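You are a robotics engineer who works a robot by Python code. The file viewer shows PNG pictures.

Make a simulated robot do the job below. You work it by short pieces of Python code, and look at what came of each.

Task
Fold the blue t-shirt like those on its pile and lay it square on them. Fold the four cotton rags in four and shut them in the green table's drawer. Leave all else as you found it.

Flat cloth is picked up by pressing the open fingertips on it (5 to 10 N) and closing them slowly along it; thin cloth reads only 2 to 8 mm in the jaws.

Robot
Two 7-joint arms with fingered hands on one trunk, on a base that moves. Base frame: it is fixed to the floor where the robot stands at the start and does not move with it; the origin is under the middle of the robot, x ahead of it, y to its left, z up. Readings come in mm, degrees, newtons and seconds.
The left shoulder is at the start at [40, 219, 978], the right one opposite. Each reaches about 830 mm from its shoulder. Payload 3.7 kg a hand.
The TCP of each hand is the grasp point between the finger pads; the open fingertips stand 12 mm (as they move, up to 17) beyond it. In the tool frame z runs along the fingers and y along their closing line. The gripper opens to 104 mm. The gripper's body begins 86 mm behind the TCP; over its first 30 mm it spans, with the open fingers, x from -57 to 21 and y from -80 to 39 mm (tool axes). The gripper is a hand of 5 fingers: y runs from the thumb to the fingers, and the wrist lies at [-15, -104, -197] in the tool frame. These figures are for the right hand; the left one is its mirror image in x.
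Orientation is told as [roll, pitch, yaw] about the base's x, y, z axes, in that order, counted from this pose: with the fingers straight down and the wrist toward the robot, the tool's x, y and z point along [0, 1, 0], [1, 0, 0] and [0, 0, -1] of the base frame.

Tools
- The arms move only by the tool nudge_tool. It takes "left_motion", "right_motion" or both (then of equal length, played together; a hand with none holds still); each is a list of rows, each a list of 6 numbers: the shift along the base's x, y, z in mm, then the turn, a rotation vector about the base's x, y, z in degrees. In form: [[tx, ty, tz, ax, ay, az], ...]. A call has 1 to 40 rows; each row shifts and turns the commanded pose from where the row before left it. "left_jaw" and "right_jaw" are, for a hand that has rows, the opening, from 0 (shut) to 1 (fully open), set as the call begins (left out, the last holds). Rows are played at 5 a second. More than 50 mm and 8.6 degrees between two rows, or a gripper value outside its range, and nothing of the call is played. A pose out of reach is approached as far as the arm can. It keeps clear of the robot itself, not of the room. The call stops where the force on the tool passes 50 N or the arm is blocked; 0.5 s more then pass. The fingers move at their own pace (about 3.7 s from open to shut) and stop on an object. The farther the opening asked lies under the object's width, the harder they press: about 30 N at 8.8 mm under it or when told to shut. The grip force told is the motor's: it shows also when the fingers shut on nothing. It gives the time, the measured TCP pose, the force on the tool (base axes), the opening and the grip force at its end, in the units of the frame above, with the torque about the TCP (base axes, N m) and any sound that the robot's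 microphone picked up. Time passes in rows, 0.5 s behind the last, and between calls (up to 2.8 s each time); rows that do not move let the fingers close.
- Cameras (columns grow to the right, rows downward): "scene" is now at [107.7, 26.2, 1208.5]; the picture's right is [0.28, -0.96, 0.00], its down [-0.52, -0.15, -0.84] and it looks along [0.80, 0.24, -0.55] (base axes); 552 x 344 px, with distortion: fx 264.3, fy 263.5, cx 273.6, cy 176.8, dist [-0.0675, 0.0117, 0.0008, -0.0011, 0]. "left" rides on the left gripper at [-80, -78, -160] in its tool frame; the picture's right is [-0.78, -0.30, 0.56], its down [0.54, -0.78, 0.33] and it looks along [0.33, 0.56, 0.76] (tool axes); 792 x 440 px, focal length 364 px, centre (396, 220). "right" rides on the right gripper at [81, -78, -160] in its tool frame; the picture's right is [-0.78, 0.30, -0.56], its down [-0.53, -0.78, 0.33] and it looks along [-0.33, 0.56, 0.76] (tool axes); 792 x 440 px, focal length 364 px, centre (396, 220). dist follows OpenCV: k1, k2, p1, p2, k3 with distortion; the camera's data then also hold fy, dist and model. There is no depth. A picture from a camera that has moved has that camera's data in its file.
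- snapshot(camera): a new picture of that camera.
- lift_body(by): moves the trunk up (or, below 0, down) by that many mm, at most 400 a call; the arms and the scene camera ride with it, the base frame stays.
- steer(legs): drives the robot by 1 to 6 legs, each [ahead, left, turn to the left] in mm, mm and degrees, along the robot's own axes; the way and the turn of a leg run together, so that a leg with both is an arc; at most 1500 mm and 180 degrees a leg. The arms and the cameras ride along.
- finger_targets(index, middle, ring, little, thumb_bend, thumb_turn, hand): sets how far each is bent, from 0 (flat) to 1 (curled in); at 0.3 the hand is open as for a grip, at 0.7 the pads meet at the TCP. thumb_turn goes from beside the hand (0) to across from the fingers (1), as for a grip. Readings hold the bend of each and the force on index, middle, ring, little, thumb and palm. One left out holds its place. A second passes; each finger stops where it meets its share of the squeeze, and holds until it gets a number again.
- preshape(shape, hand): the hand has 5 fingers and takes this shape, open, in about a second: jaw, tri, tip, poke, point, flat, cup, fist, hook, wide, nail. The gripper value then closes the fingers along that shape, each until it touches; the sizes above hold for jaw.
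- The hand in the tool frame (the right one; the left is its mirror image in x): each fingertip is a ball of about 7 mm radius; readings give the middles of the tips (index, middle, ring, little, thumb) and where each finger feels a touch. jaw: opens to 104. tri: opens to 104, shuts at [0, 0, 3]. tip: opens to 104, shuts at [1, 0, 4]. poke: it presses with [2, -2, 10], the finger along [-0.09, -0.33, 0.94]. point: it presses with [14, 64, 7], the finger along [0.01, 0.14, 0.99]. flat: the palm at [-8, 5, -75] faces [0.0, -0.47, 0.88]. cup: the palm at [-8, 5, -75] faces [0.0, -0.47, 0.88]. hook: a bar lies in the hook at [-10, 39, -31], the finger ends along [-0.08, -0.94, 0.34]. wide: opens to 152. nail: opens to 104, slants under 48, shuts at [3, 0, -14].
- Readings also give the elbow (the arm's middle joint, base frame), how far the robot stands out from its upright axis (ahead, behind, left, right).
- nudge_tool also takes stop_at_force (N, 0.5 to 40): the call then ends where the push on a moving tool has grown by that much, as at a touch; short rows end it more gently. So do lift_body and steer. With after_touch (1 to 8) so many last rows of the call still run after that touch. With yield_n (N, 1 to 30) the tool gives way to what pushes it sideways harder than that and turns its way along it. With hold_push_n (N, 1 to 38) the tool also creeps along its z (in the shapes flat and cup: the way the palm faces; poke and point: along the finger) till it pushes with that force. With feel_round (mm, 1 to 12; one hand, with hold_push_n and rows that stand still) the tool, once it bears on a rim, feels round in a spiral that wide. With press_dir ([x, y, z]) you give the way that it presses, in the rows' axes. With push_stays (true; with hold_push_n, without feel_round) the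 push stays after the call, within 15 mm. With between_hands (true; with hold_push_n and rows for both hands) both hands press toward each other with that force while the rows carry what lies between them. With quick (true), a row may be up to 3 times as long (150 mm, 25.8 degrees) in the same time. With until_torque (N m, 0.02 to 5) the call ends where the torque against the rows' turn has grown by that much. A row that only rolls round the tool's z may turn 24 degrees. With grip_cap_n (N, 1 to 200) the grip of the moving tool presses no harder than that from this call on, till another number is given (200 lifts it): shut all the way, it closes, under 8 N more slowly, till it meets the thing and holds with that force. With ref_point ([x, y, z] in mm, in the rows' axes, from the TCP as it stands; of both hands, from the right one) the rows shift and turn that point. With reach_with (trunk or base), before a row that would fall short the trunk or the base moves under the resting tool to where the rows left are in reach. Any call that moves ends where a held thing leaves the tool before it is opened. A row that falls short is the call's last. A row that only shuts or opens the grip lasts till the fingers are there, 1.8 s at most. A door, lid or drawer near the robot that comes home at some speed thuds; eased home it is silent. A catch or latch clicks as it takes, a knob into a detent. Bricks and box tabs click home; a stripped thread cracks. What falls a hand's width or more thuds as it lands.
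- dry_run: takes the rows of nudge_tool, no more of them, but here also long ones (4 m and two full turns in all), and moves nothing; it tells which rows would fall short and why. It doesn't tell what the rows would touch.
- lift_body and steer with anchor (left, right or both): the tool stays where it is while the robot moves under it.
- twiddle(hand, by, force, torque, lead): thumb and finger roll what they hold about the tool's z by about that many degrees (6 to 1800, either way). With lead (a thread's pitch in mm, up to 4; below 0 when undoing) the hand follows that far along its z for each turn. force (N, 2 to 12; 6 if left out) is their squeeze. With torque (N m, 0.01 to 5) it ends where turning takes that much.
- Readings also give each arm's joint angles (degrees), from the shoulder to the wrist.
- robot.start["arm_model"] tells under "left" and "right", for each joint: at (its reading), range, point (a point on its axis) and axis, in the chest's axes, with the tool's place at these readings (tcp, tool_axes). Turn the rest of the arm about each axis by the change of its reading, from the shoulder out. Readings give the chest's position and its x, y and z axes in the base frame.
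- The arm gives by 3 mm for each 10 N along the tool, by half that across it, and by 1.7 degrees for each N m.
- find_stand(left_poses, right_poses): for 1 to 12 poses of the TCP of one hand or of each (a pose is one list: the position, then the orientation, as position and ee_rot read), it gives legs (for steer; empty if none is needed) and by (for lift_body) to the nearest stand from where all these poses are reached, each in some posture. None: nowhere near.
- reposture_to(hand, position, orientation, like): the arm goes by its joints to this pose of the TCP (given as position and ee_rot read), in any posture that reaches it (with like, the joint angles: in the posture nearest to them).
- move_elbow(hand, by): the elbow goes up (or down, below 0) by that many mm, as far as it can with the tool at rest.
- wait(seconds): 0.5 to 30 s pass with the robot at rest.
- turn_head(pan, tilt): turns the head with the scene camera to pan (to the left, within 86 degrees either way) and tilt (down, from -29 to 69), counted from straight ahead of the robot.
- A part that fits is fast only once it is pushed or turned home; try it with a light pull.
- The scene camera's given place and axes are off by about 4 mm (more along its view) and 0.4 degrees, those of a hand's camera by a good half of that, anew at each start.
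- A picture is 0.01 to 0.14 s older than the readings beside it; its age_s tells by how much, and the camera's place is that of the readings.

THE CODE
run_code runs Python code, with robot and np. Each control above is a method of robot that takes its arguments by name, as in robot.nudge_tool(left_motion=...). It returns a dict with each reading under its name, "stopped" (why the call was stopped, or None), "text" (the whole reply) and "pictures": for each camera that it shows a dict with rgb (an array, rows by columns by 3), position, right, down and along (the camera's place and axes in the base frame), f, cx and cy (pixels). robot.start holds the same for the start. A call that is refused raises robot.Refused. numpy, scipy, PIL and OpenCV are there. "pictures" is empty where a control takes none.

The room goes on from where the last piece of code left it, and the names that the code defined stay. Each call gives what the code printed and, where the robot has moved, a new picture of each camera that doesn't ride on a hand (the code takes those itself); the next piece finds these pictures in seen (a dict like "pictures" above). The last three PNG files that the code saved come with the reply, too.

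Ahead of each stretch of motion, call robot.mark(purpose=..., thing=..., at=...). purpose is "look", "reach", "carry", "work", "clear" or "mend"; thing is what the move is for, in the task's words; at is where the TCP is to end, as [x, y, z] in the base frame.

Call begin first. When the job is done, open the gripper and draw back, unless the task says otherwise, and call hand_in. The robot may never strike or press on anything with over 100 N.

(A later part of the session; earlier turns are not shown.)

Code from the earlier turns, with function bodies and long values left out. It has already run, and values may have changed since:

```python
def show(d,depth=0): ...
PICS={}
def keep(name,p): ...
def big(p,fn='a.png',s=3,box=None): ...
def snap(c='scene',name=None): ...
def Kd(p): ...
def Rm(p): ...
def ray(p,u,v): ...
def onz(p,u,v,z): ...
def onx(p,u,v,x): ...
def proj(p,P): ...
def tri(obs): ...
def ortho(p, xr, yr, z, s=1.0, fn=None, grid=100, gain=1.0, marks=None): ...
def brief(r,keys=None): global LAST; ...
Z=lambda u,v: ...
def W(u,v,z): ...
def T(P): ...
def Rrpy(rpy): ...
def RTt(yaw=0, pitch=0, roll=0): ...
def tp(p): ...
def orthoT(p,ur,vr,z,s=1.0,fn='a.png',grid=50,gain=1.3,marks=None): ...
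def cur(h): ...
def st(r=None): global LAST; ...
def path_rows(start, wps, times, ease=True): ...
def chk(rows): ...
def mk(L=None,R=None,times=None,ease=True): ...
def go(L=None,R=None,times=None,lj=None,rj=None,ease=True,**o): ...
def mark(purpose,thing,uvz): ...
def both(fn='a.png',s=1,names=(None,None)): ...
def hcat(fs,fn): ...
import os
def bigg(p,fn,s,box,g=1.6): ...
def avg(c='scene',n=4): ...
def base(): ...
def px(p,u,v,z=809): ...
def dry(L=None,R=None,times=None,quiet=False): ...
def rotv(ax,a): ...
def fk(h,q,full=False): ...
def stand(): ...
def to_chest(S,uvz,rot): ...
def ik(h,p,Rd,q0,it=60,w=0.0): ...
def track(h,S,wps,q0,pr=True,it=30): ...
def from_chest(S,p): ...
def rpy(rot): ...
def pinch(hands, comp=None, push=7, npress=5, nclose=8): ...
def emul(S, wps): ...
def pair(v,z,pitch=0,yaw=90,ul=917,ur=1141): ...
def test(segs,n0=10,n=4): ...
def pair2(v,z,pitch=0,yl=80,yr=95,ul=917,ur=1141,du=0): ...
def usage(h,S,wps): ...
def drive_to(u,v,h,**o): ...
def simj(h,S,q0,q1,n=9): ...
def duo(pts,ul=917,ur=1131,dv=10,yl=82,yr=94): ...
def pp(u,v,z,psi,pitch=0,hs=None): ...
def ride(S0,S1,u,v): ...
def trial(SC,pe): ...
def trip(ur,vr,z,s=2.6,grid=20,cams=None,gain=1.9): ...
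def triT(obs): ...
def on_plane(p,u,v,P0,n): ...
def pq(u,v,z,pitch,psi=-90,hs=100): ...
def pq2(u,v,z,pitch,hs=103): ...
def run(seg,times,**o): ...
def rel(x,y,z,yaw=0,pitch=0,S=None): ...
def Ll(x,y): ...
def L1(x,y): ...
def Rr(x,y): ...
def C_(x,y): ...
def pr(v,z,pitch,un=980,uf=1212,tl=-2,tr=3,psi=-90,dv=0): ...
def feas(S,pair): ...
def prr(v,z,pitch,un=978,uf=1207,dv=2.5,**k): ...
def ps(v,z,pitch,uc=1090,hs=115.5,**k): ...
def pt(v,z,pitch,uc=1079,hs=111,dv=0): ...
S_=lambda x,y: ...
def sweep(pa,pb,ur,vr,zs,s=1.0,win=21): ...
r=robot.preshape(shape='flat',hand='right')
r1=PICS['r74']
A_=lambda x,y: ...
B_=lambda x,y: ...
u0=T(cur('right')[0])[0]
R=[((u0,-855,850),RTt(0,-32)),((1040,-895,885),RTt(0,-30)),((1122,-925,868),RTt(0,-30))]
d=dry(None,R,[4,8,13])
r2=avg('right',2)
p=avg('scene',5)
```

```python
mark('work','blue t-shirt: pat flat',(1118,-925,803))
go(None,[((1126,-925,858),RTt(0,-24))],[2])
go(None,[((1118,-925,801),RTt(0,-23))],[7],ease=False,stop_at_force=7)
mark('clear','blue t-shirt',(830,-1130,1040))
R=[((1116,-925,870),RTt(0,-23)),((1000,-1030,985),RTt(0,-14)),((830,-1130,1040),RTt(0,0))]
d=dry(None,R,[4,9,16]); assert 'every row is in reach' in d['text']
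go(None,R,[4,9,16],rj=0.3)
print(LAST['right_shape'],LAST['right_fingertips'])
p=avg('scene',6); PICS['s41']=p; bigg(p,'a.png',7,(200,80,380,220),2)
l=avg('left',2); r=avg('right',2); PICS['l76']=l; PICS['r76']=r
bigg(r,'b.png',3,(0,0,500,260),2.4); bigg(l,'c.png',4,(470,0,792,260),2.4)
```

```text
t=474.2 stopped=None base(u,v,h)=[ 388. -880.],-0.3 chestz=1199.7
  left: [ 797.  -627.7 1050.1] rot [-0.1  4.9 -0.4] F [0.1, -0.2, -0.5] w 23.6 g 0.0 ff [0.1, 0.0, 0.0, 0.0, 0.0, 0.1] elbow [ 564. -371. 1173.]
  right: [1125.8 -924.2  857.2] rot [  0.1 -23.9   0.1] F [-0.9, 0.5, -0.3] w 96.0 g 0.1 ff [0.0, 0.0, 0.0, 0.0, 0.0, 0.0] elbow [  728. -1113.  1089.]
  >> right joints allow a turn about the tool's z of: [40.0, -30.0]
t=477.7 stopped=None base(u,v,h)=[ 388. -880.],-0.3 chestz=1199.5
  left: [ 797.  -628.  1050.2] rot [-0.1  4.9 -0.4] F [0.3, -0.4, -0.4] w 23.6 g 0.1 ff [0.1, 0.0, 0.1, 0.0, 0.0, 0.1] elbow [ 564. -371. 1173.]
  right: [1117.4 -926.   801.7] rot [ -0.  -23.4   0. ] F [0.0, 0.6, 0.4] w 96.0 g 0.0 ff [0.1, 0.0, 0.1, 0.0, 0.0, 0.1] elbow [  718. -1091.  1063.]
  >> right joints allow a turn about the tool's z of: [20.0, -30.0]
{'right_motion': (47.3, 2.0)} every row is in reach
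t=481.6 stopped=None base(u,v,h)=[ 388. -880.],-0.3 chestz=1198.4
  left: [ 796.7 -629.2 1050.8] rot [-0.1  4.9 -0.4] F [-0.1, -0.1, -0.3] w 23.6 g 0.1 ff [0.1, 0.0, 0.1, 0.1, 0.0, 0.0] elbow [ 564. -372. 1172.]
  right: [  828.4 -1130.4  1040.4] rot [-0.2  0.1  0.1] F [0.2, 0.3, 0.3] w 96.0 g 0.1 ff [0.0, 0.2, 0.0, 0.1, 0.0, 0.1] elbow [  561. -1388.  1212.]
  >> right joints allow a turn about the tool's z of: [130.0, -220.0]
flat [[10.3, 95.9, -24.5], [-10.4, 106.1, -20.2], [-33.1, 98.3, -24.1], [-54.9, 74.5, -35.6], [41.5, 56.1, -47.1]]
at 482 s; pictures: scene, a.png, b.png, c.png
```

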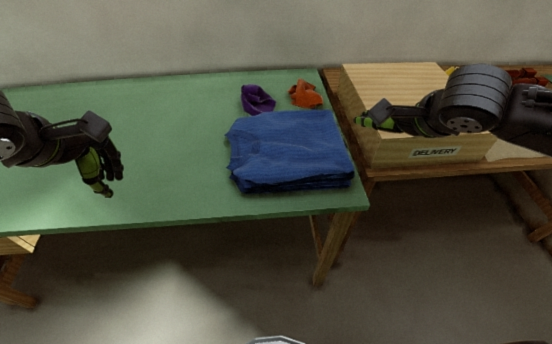

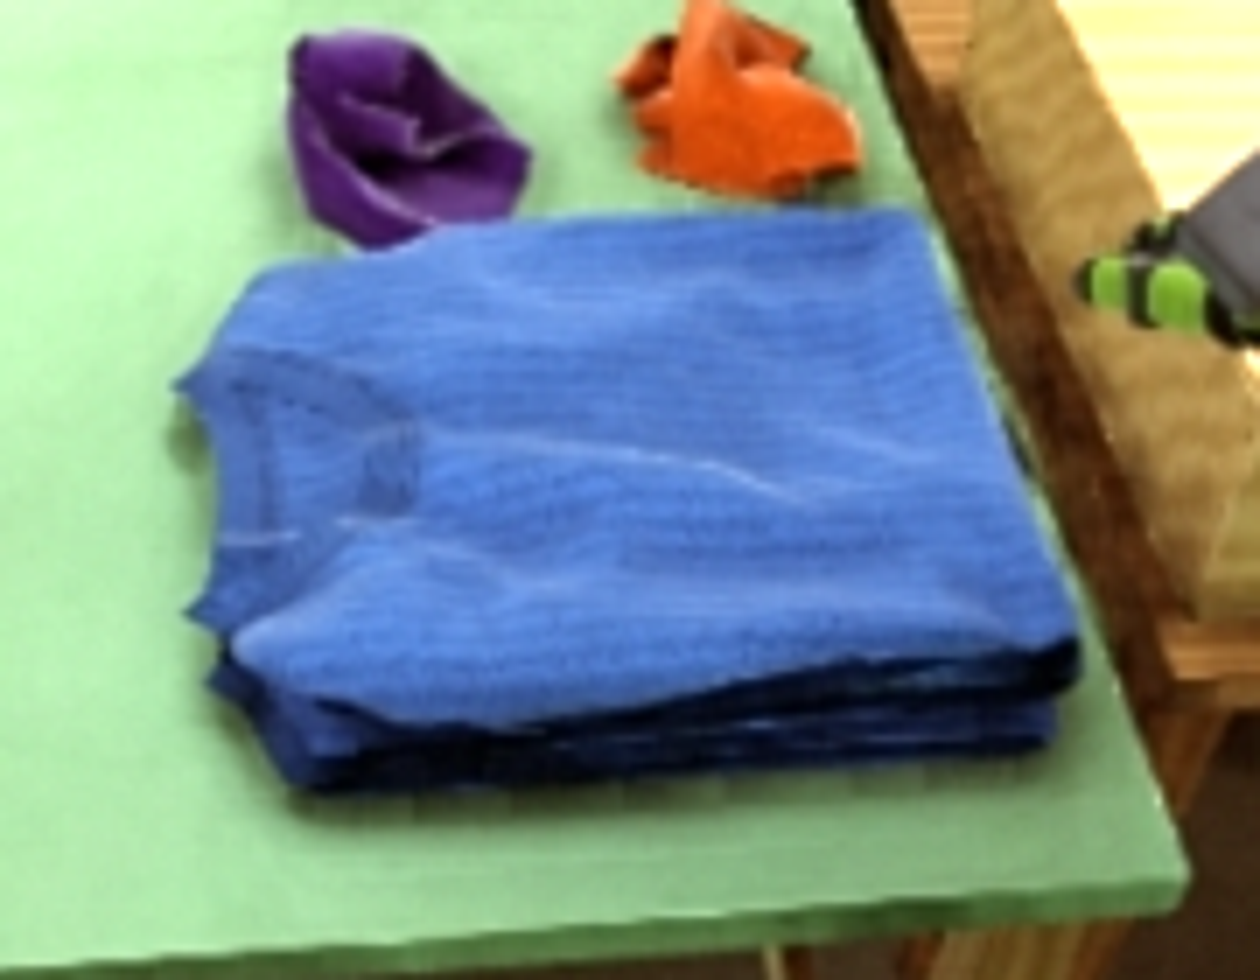

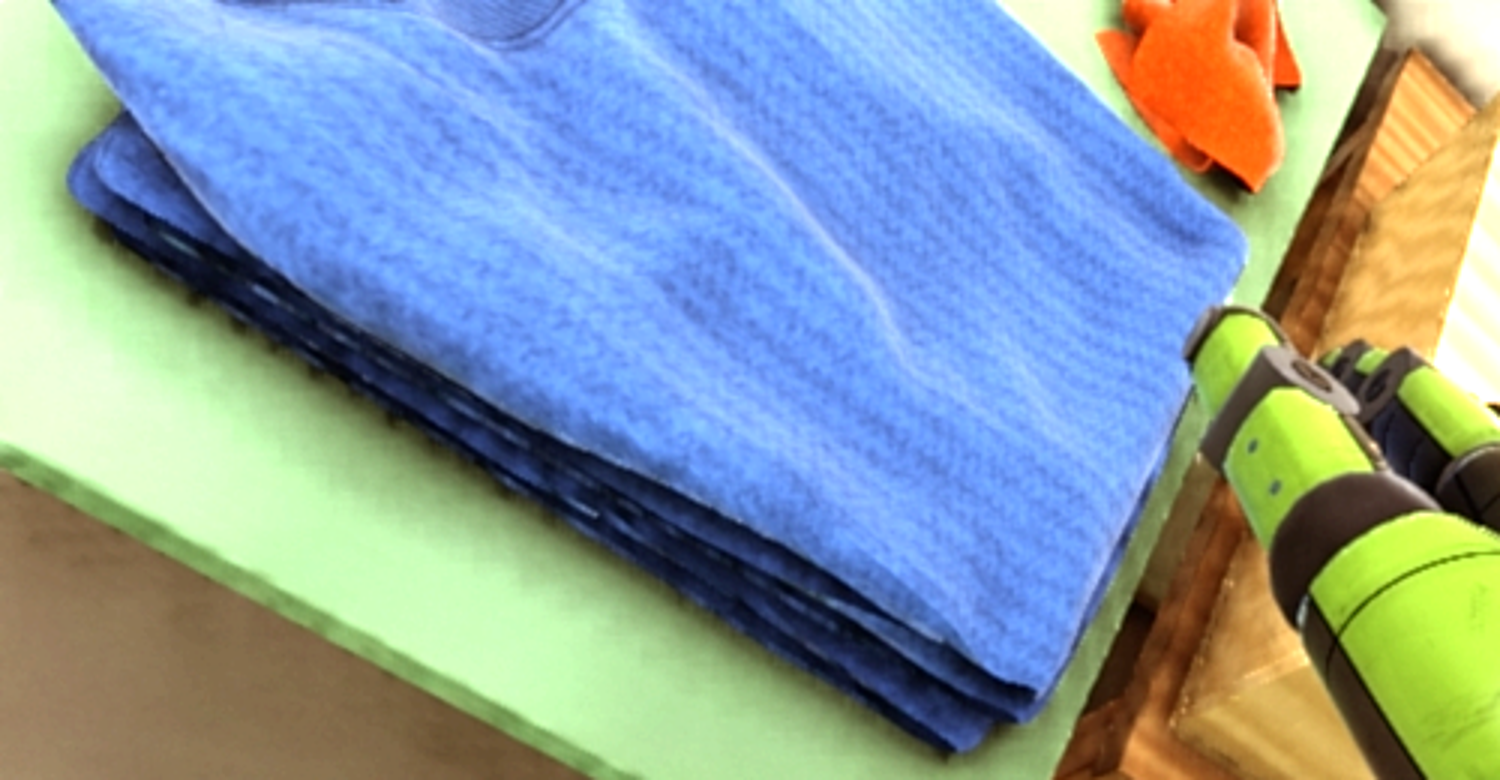

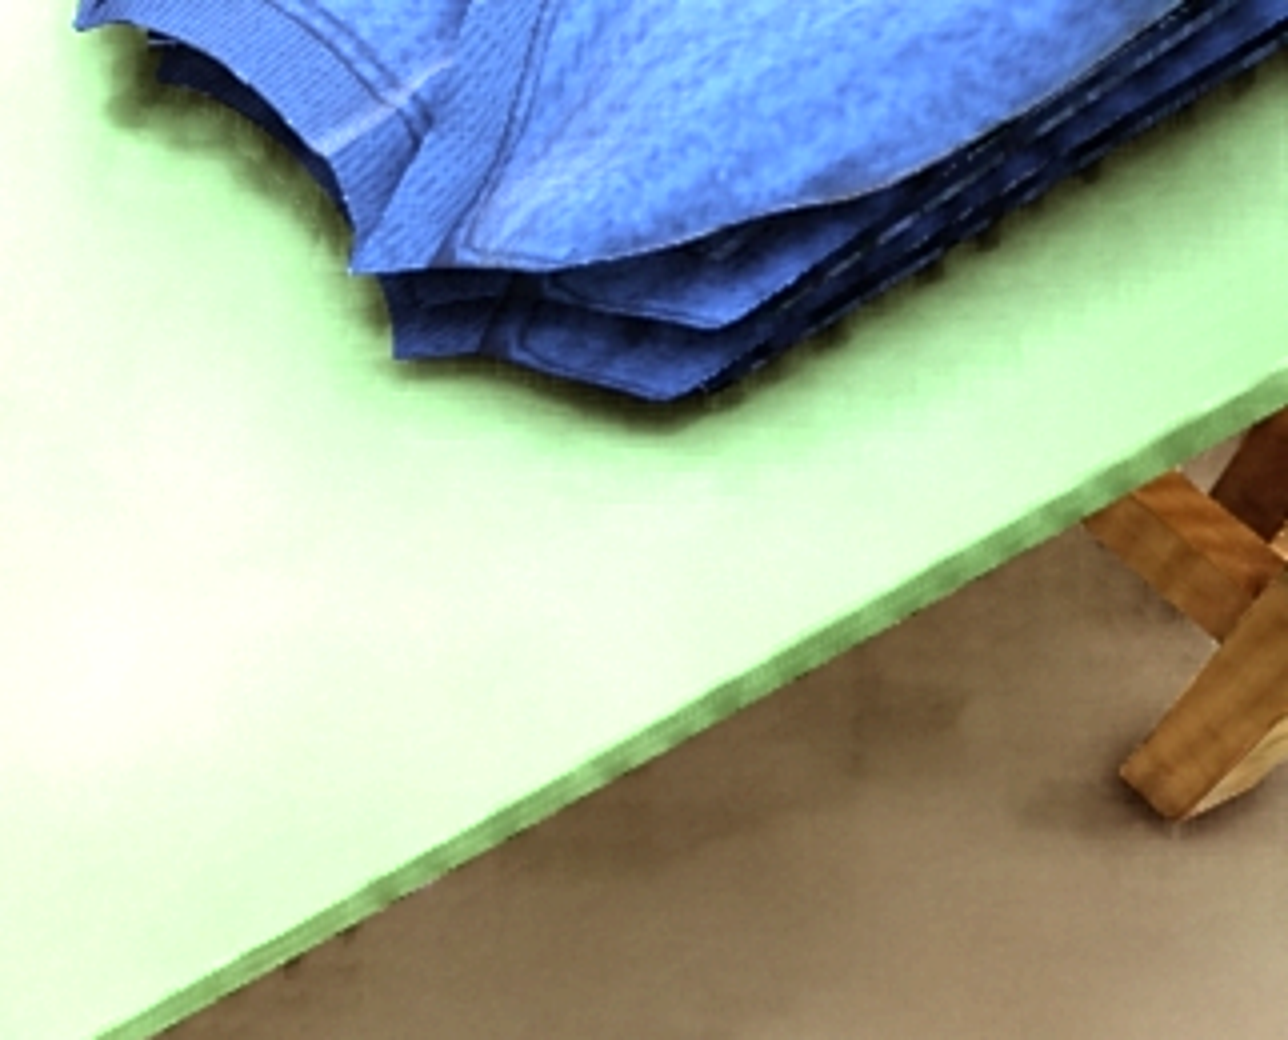

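```python
p=PICS['s41']; r=PICS['r76']; l=PICS['l76']
cs=[(300,700),(360,712),(420,728),(480,728),(560,718),(650,700),(750,678),(850,658)]
cr=[(75,30),(125,105),(180,180),(245,248),(360,328),(470,392),(600,460),(700,505),(800,555),(900,612)]
for z in (845,855,865):
    a=np.array([px(p,x/7+199.5,y/7+79.5,z)[:2] for x,y in cs]); b=np.array([px(r,x/3-.5,y/3-.5,z)[:2] for x,y in cr])
    vs=np.array([-870,-900,-930,-960,-1000,-1040])
    print(z,'scene',np.interp(-vs,-a[:,1],a[:,0]).round(),'right',np.interp(-vs,-b[:,1],b[:,0]).round())
print('pile bottom edge',px(r,100/3,220/3,808).round(),px(r,955/3,752/3,808).round(),px(p,320/7+199.5,795/7+79.5,808).round())
orthoT(p,(880,1300),(-1250,-700),858,2.4,'a.png',grid=50,gain=1.9)
```

```text
845 scene [946. 936. 936. 940. 947. 953.] right [941. 936. 936. 937. 942. 948.]
855 scene [938. 928. 928. 932. 939. 946.] right [937. 931. 930. 932. 937. 943.]
865 scene [930. 920. 920. 924. 931. 938.] right [934. 926. 925. 926. 931. 937.]
pile bottom edge [ 939. -836.  808.] [  933. -1144.   808.] [ 936. -848.  808.]
at 482 s; pictures: a.png
```

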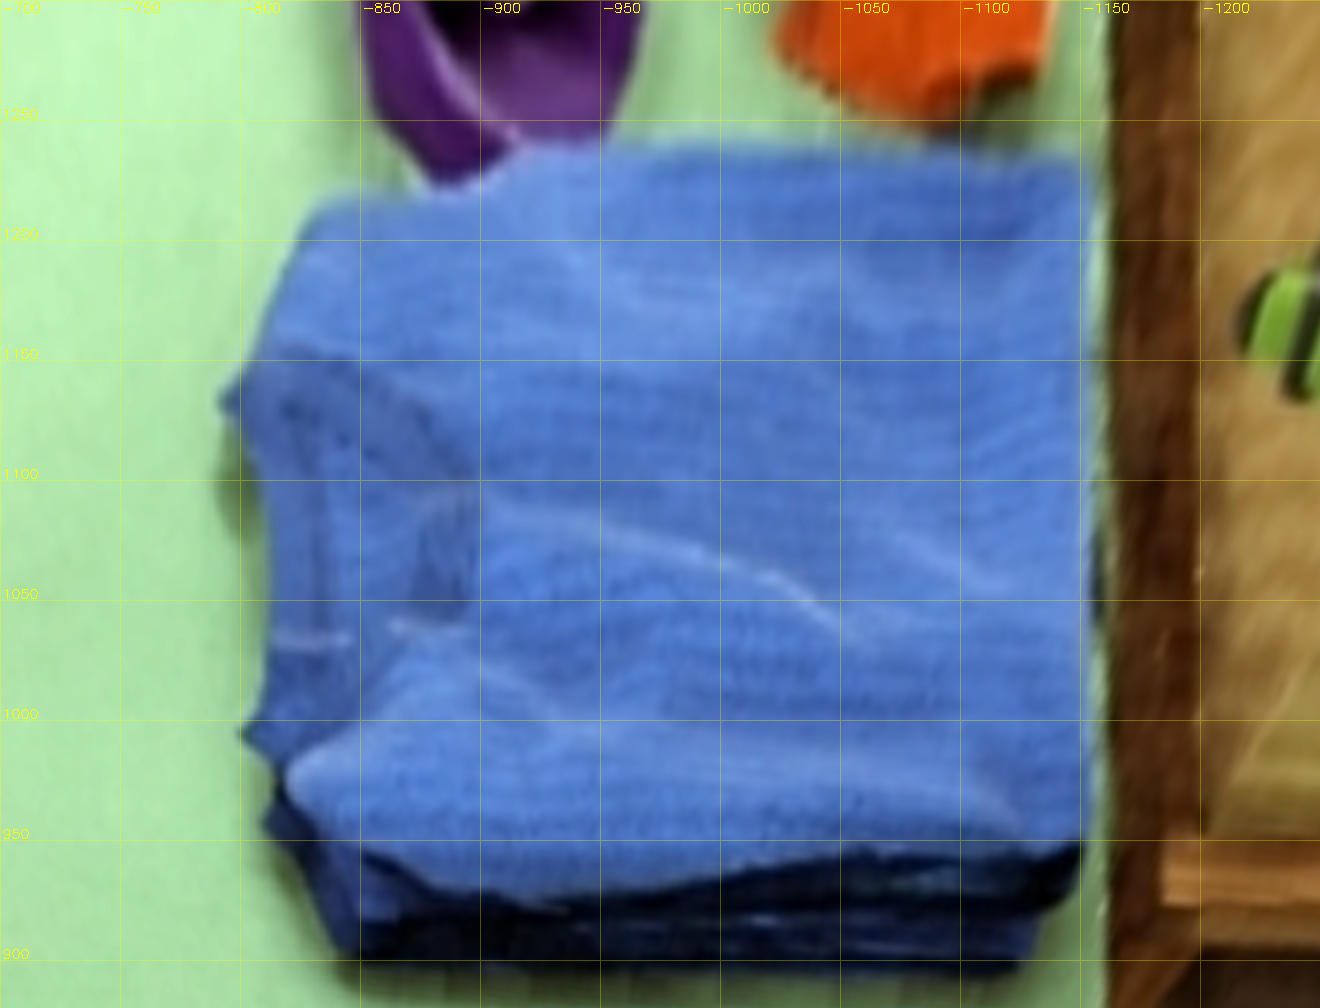

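```python
mark('look','cotton rags on the brown table',(828,-1130,1040))
st(robot.preshape(shape='jaw',hand='right'))
st(robot.turn_head(pan=-58,tilt=35))
p=avg('scene',6); PICS['s42']=p
bigg(p,'a.png',2.6,(0,0,552,344),1.5)
bigg(PICS['s36'],'b.png',7,(360,40,552,160),1.6)
r=snap('right','r77'); bigg(r,'c.png',2,(0,0,792,440),1.8)
```

```text
t=482.5 stopped=None base(u,v,h)=[ 388. -880.],-0.3 chestz=1198.5
  left: [ 797.1 -629.1 1050.7] rot [-0.1  4.9 -0.4] F [-0.4, -0.3, -0.1] w 23.6 g 0.0 ff [0.0, 0.0, 0.1, 0.1, 0.0, 0.1] elbow [ 564. -372. 1172.]
  right: [  829.6 -1130.3  1040.6] rot [-0.2  0.4  0.1] F [0.3, 0.0, 0.6] w 98.0 g 0.0 ff [0.0, 0.1, 0.0, 0.0, 0.0, 0.0] elbow [  562. -1388.  1212.]
t=484.1 stopped=None base(u,v,h)=[ 388. -880.],-0.3 chestz=1198.5
  left: [ 797.  -629.1 1050.6] rot [-0.1  4.9 -0.4] F [0.0, -0.4, -0.3] w 23.6 g 0.1 ff [0.1, 0.0, 0.0, 0.0, 0.0, 0.0] elbow [ 564. -372. 1172.]
  right: [  829.6 -1130.4  1040.6] rot [-0.2  0.4  0. ] F [0.3, 0.0, 0.3] w 98.0 g 0.0 ff [0.1, 0.0, 0.0, 0.0, 0.0, 0.0] elbow [  562. -1388.  1212.]
at 486 s; pictures: scene, a.png, b.png, c.png
```

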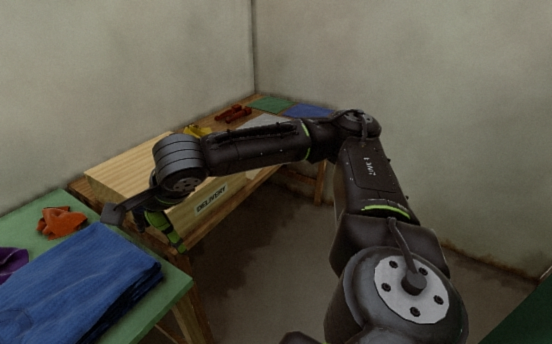

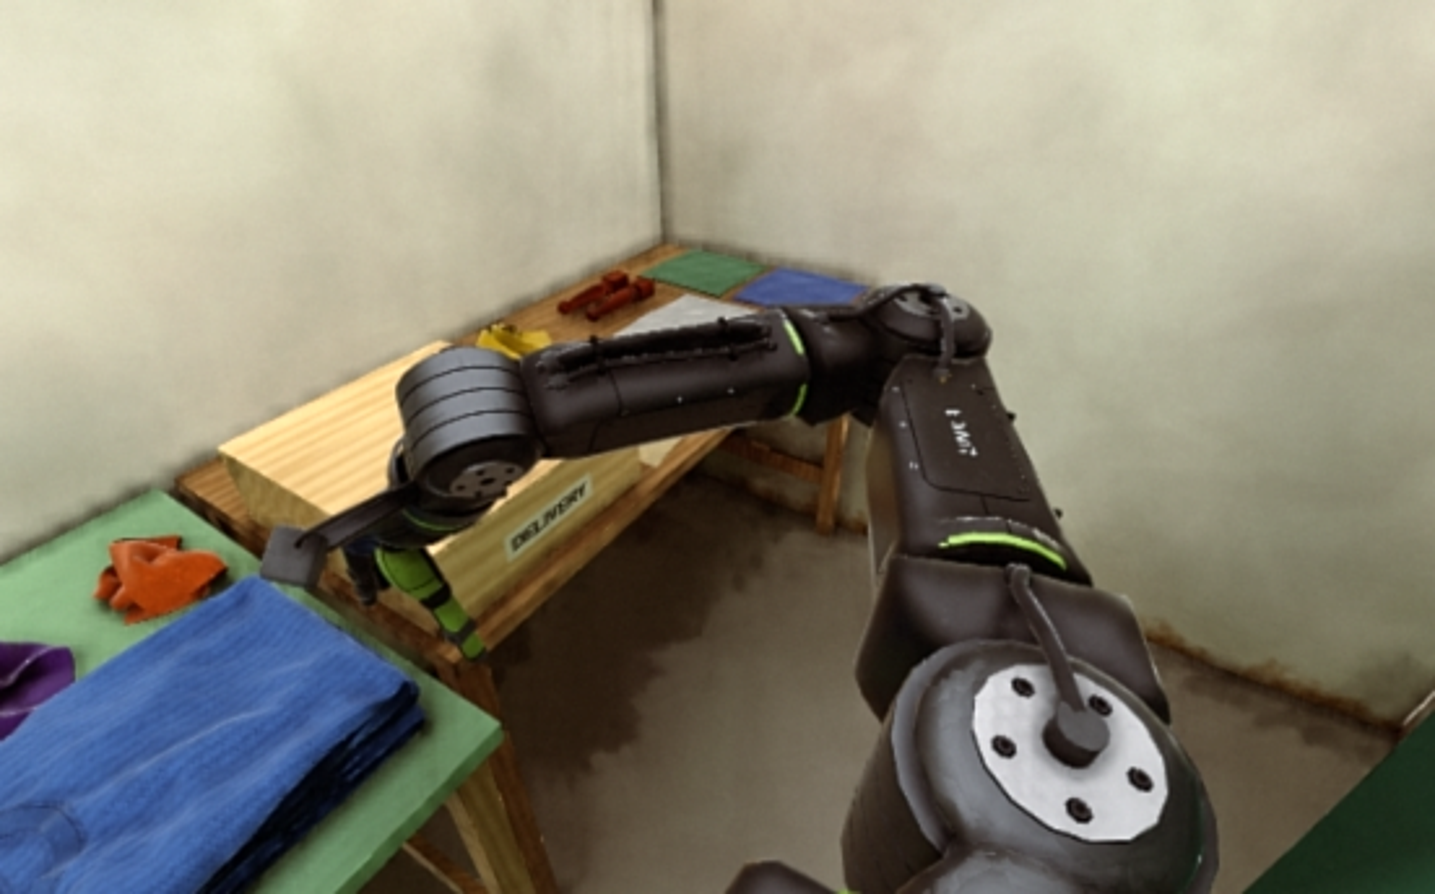

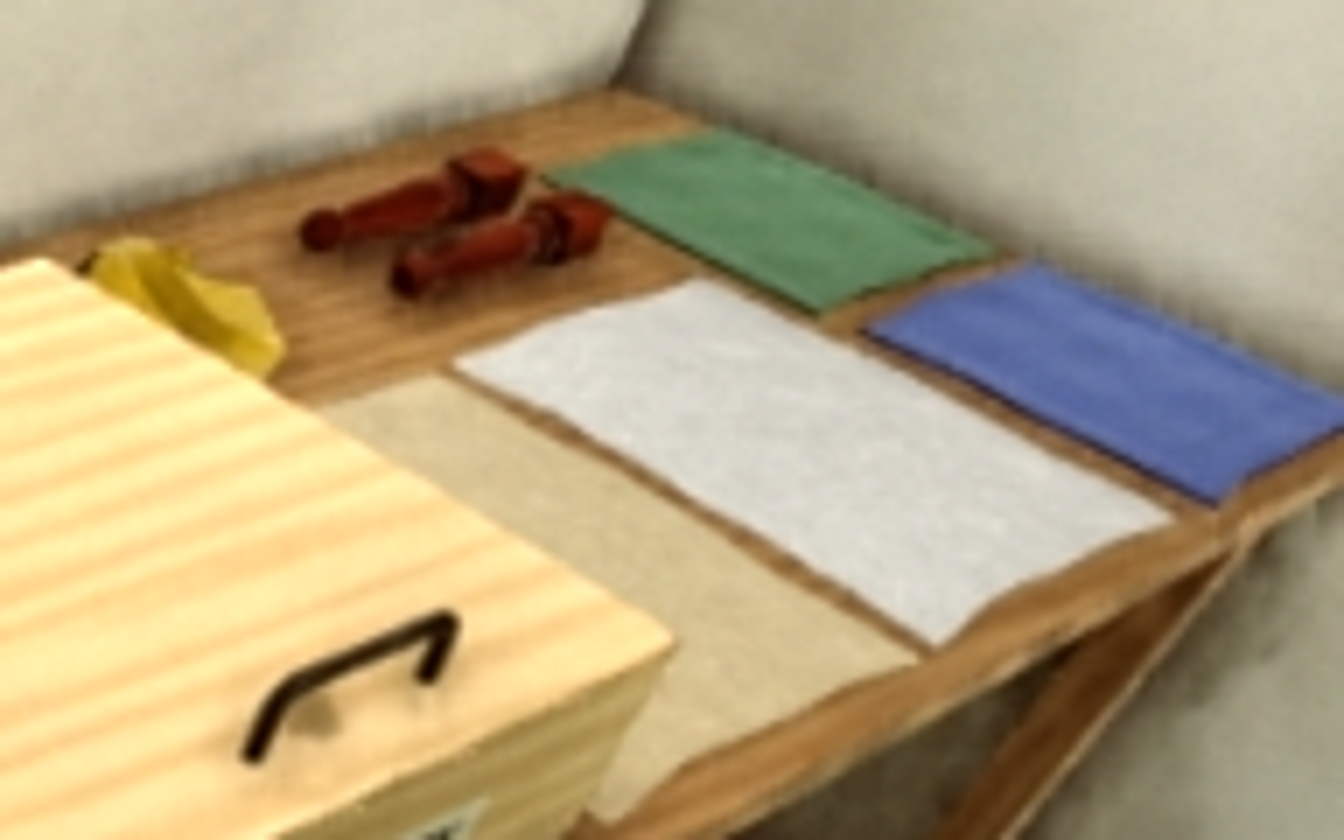

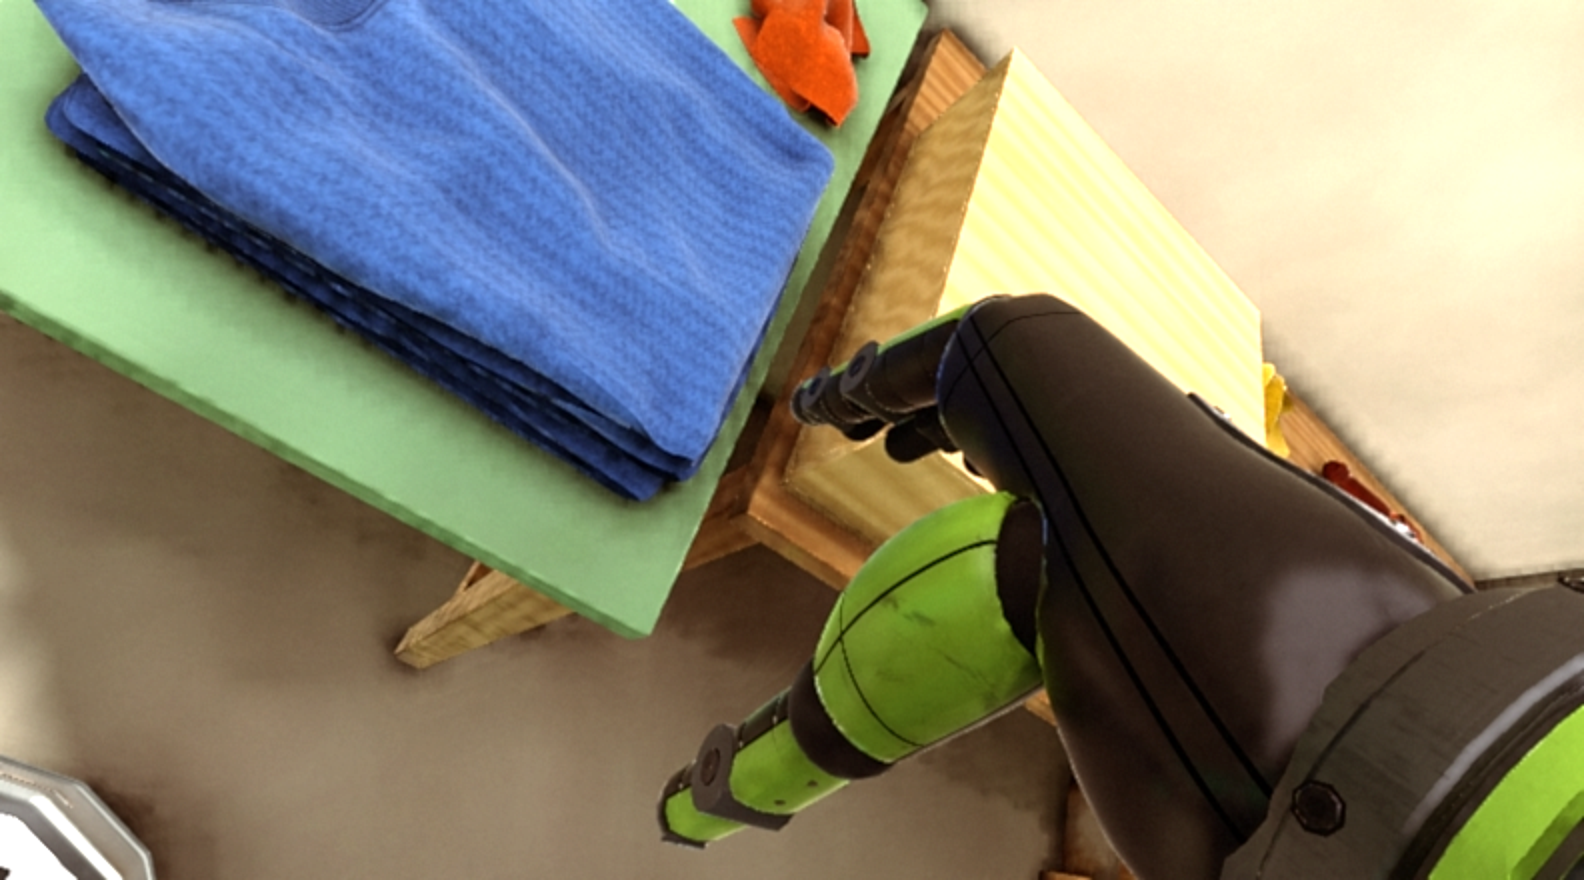

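```python
p6=PICS['s36']; p2=PICS['s42']
A_=lambda x,y:(p6,x/7+359.5,y/7+39.5); B_=lambda x,y:(p2,x/2.6-.5,y/2.6-.5)
for n,o in dict(gl=[A_(540,176),B_(640,274)],gfar=[A_(725,128),B_(697,250)],gnear=[A_(820,315),B_(720,296)],gr=[A_(1000,250),B_(768,266)],bl=[A_(862,328),B_(735,298)],bfar=[A_(1035,262),B_(785,268)],wfar=[A_(700,280),B_(688,293)]).items(): print(n,triT(o))
for n,q in dict(green=[(540,176),(725,128),(1000,250),(820,315)],blue=[(862,328),(1035,262),(1344,410),(1215,505)],white=[(455,364),(700,280),(1175,522),(935,648)],beige=[(440,375),(920,660),(605,825)],corner=[(612,88)]).items():
    print(n,[px(p6,x/7+359.5,y/7+39.5,828)[:2].round().tolist() for x,y in q])
for n,q in dict(leg=(826,532),wall1=(1150,640),wall2=(1400,735),door=(1240,893),door2=(1390,748)).items(): print(n,px(p2,q[0]/2.6,q[1]/2.6,0).round())
```

```text
gl (array([ 1546., -2352.,   796.]), [array([ 0.2, -0.6]), array([0. , 0.5])])
gfar (array([ 1547., -2631.,   787.]), [array([ 0. , -0.1]), array([0. , 0.1])])
gnear (array([ 1275., -2312.,   804.]), [array([ 0.2, -0.6]), array([0. , 0.5])])
gr (array([ 1258., -2526.,   820.]), [array([ 0.2, -0.6]), array([0. , 0.4])])
bl (array([ 1261., -2360.,   788.]), [array([ 0.1, -0.2]), array([0. , 0.2])])
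bfar (array([ 1269., -2653.,   777.]), [array([ 0.1, -0.2]), array([0. , 0.2])])
wfar (array([ 1368., -2312.,   792.]), [array([ 0.3, -0.8]), array([0. , 0.6])])
green [[1498.0, -2262.0], [1491.0, -2507.0], [1247.0, -2493.0], [1250.0, -2245.0]]
blue [[1224.0, -2255.0], [1223.0, -2498.0], [994.0, -2471.0], [978.0, -2242.0]]
white [[1326.0, -1933.0], [1325.0, -2212.0], [981.0, -2194.0], [984.0, -1913.0]]
beige [[1321.0, -1911.0], [982.0, -1894.0], [984.0, -1609.0]]
corner [[1591.0, -2494.0]]
leg [ 1012. -2543.     0.]
wall1 [   76. -2592.     0.]
wall2 [ -496. -2581.     0.]
door [ -139. -1972.     0.]
door2 [ -468. -2524.     0.]
at 486 s; pictures: none, as the robot has not moved
```

```python
print(list(PICS.keys()))
orthoT(PICS['s18'],(860,1450),(0,360),808,2.2,'a.png',grid=0,gain=1.6)
bigg(PICS['l42'],'t1.png',4,(230,130,430,440),2.0); bigg(PICS['l54'],'t2.png',4,(230,130,430,440),2.0); hcat(['t1.png','t2.png'],'b.png'); os.remove('t1.png'); os.remove('t2.png')
bigg(PICS['l58'],'c.png',6,(130,0,340,220),2.2)
```

```text
['s0', 'l0', 'r0', 's1', 's2', 's3', 's4', 's5', 'r1', 'l1', 'l2', 'r2', 'l3', 'r3', 'l4', 'r4', 's6', 's7', 'l5', 'r5', 's8', 'l6', 'r6', 's9', 'l7', 'l8', 's10', 'l9', 'l10', 's11', 's12', 'l11', 'r11', 'l12', 'r12', 'l13', 'r13', 'l14', 'r14', 's13', 'l15', 'r15', 'r16', 's14', 'l17', 'r17', 's15', 'l18', 'r18', 'l19', 'r19', 'l20', 'r20', 'l21', 'r21', 'l22', 'r22', 'l23', 'r23', 'l24', 'r24', 'l25', 'r25', 'l26', 'r26', 'l27', 'r27', 'l28', 'r28', 'l29', 'r29', 'l30', 'r30', 'l31', 'r31', 's16', 'l32', 'r32', 'l33', 'l34', 'l35', 'r35', 'r36', 'l37', 'r37', 'l38', 'r38', 'l39', 'r39', 'l40', 'r40', 's17', 's18', 'l41', 'r41', 'l42', 'r42', 'r43', 'l44', 'r44', 's19', 'r45', 'r46', 'r47', 'r48', 's20', 'r49', 's21', 'r50', 's22', 'l45', 'r51', 'l52',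 'r52', 's23', 'l53', 'r53', 's24', 'l54', 'r54', 's25', 'l55', 'r55', 's26', 'l56', 'r56', 's27', 'l57', 'r57', 's28', 'l58', 'r58', 's29', 'l59', 'r59', 's30', 'l60', 'r60', 's31', 'l61', 'r61', 's32', 'l62', 'r62', 's33', 'l63', 'r63', 'l64', 'r64', 's34', 'l65', 'r65', 's35', 'l66', 'r66', 's36', 'l67', 'r67', 's37', 'l68', 'r68', 's38', 'l69', 'r69', 'r70', 'r71', 'r72', 'r73', 'r74', 's39', 'r75', 's40', 's41', 'l76', 'r76', 's42', 'r77']
at 486 s; pictures: a.png, b.png, c.png
```

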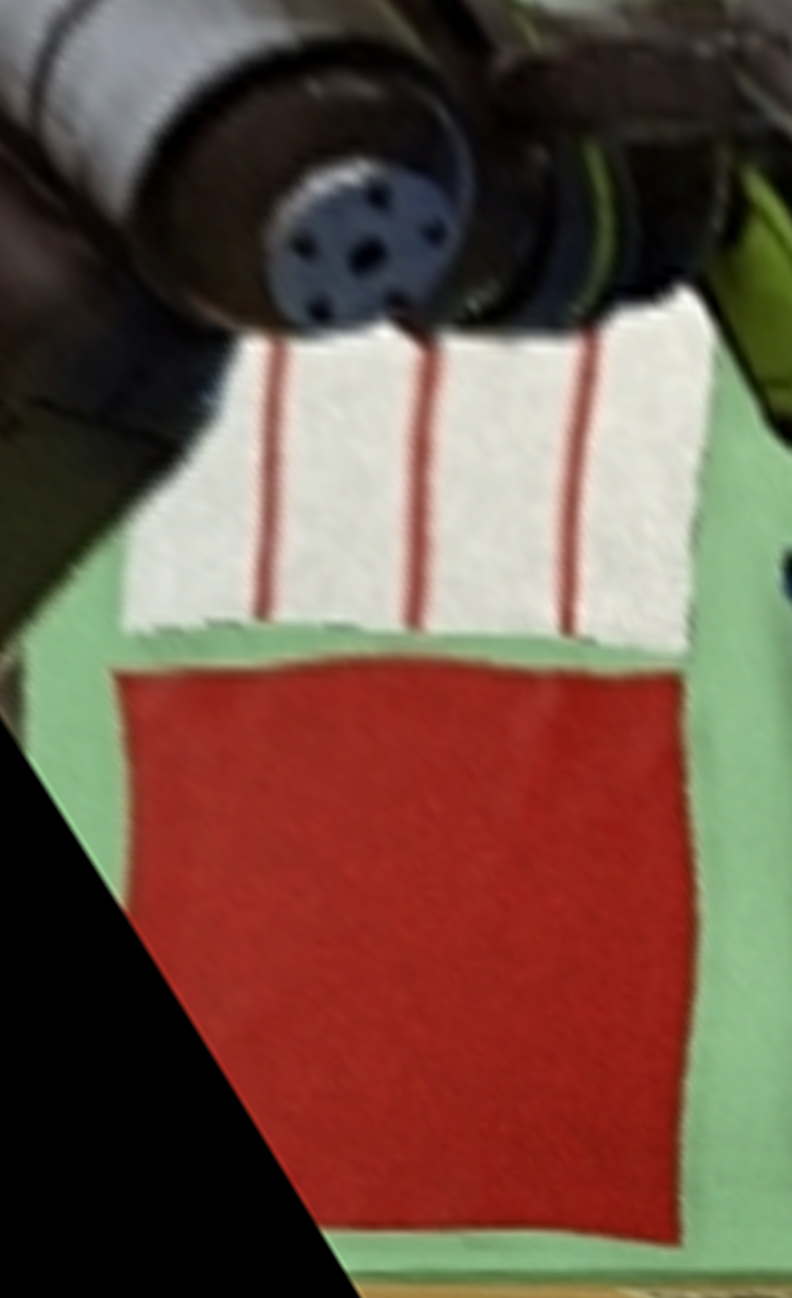

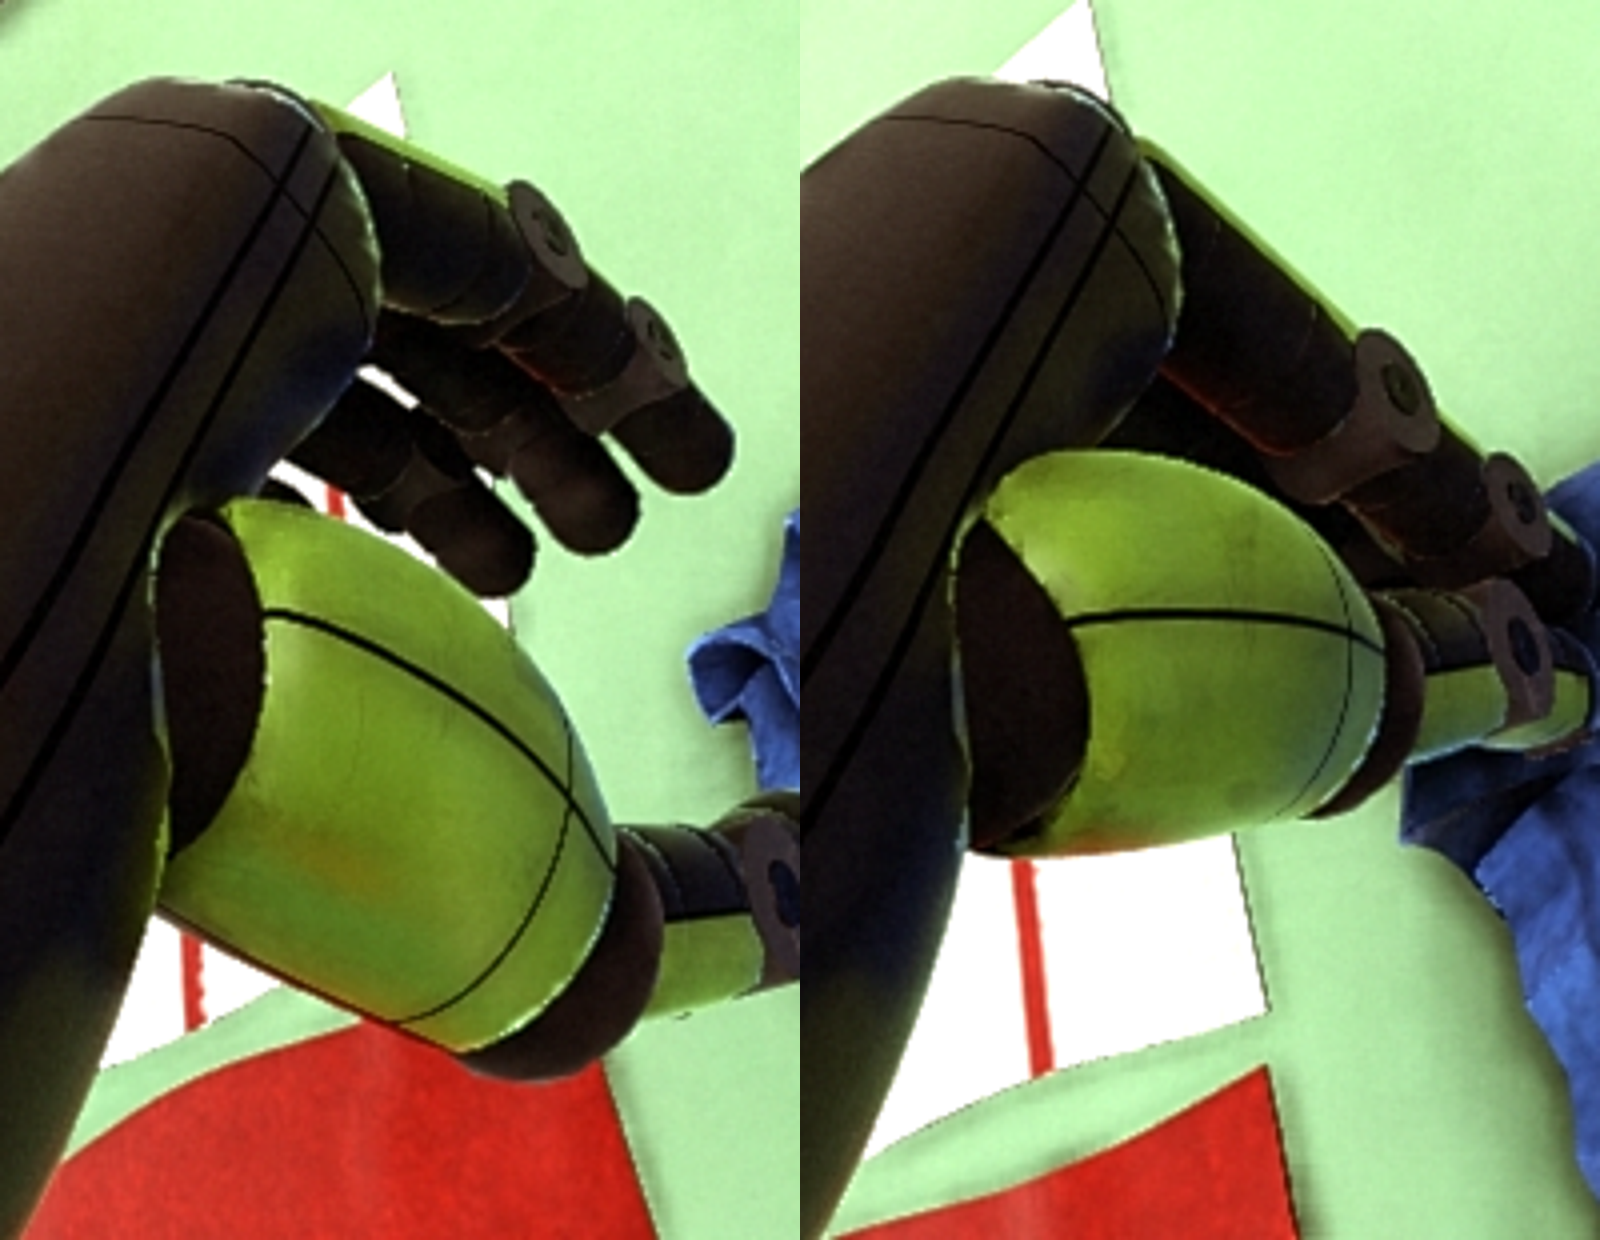

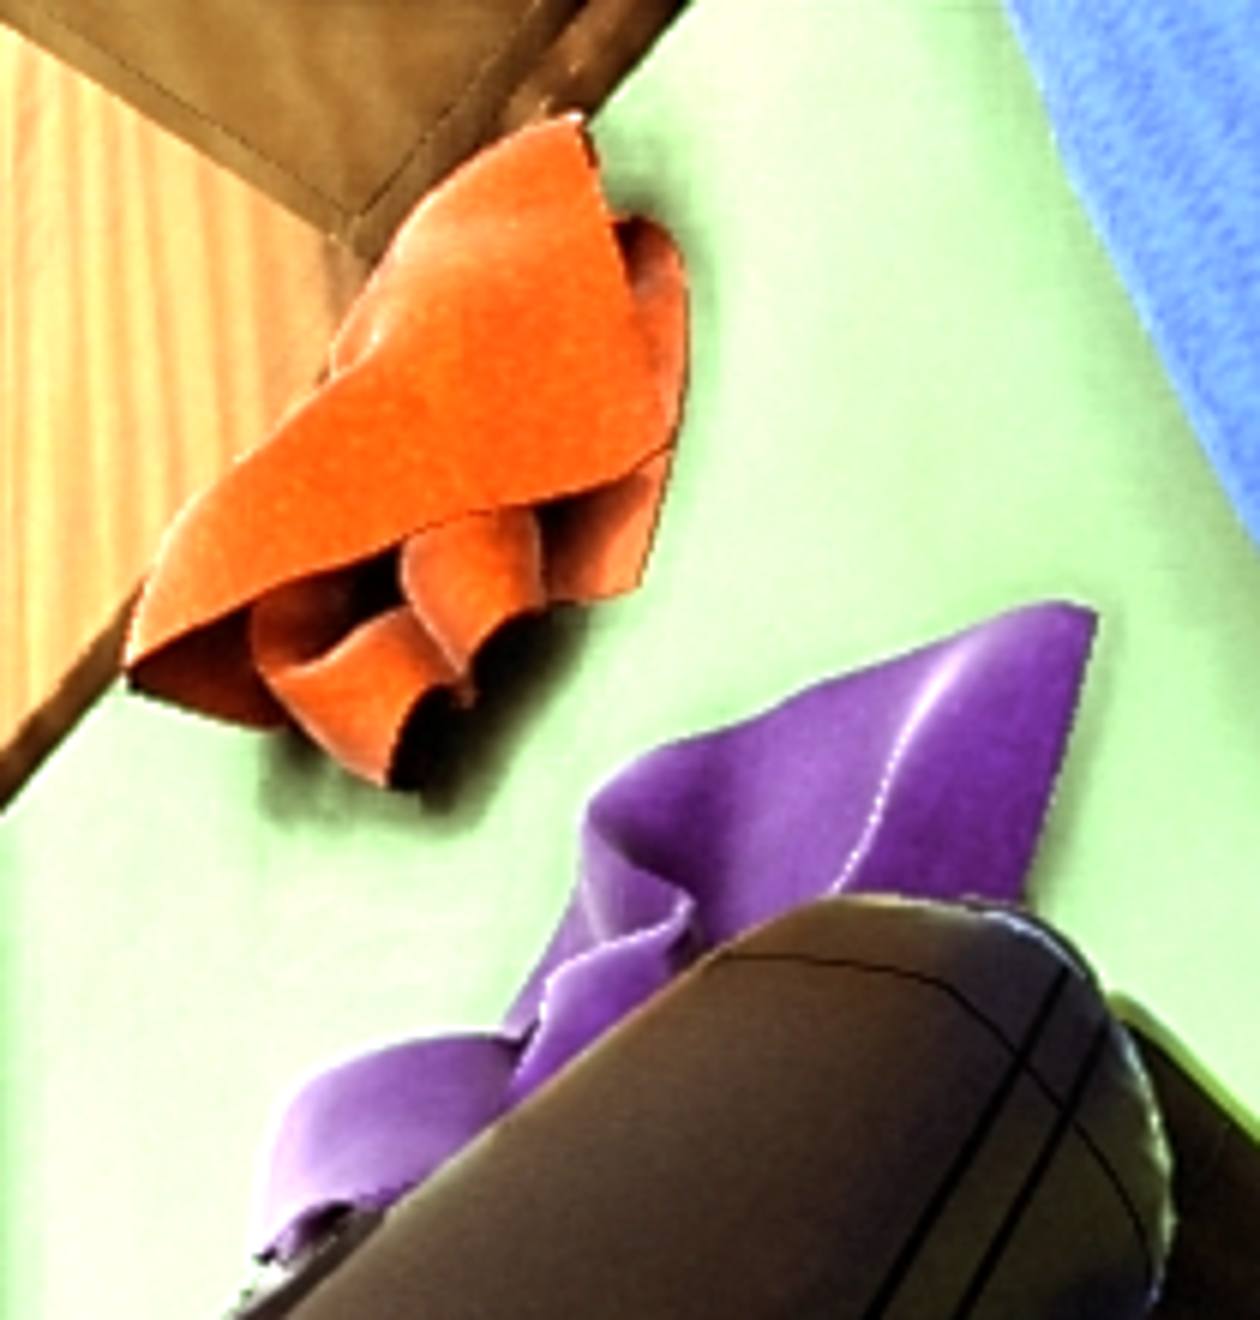

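```python
bigg(PICS['s0'],'a.png',2.6,(0,0,552,344),1.4)
bigg(PICS['s31'],'b.png',2.6,(0,0,552,344),1.4)
bigg(PICS['s1'],'c.png',2.6,(0,0,552,344),1.4)
for k in ('s0','s1','s2','s3','s4','s31'): print(k,T(PICS[k]['position']).round(),np.round(T(PICS[k]['along']),2))
```

```text
s0 [ 109.   18. 1208.] [ 0.82  0.18 -0.55]
s1 [ 103.  -47. 1221.] [ 0.79 -0.44 -0.42]
s2 [  85.   69. 1226.] [ 0.62  0.69 -0.38]
s3 [  77.   -5. 1161.] [ 0.36 -0.03 -0.93]
s4 [  39.  -93. 1222.] [ 0.17 -0.89 -0.42]
s31 [ 699.  -22. 1400.] [ 0.59 -0.15 -0.79]
at 486 s; pictures: a.png, b.png, c.png
```

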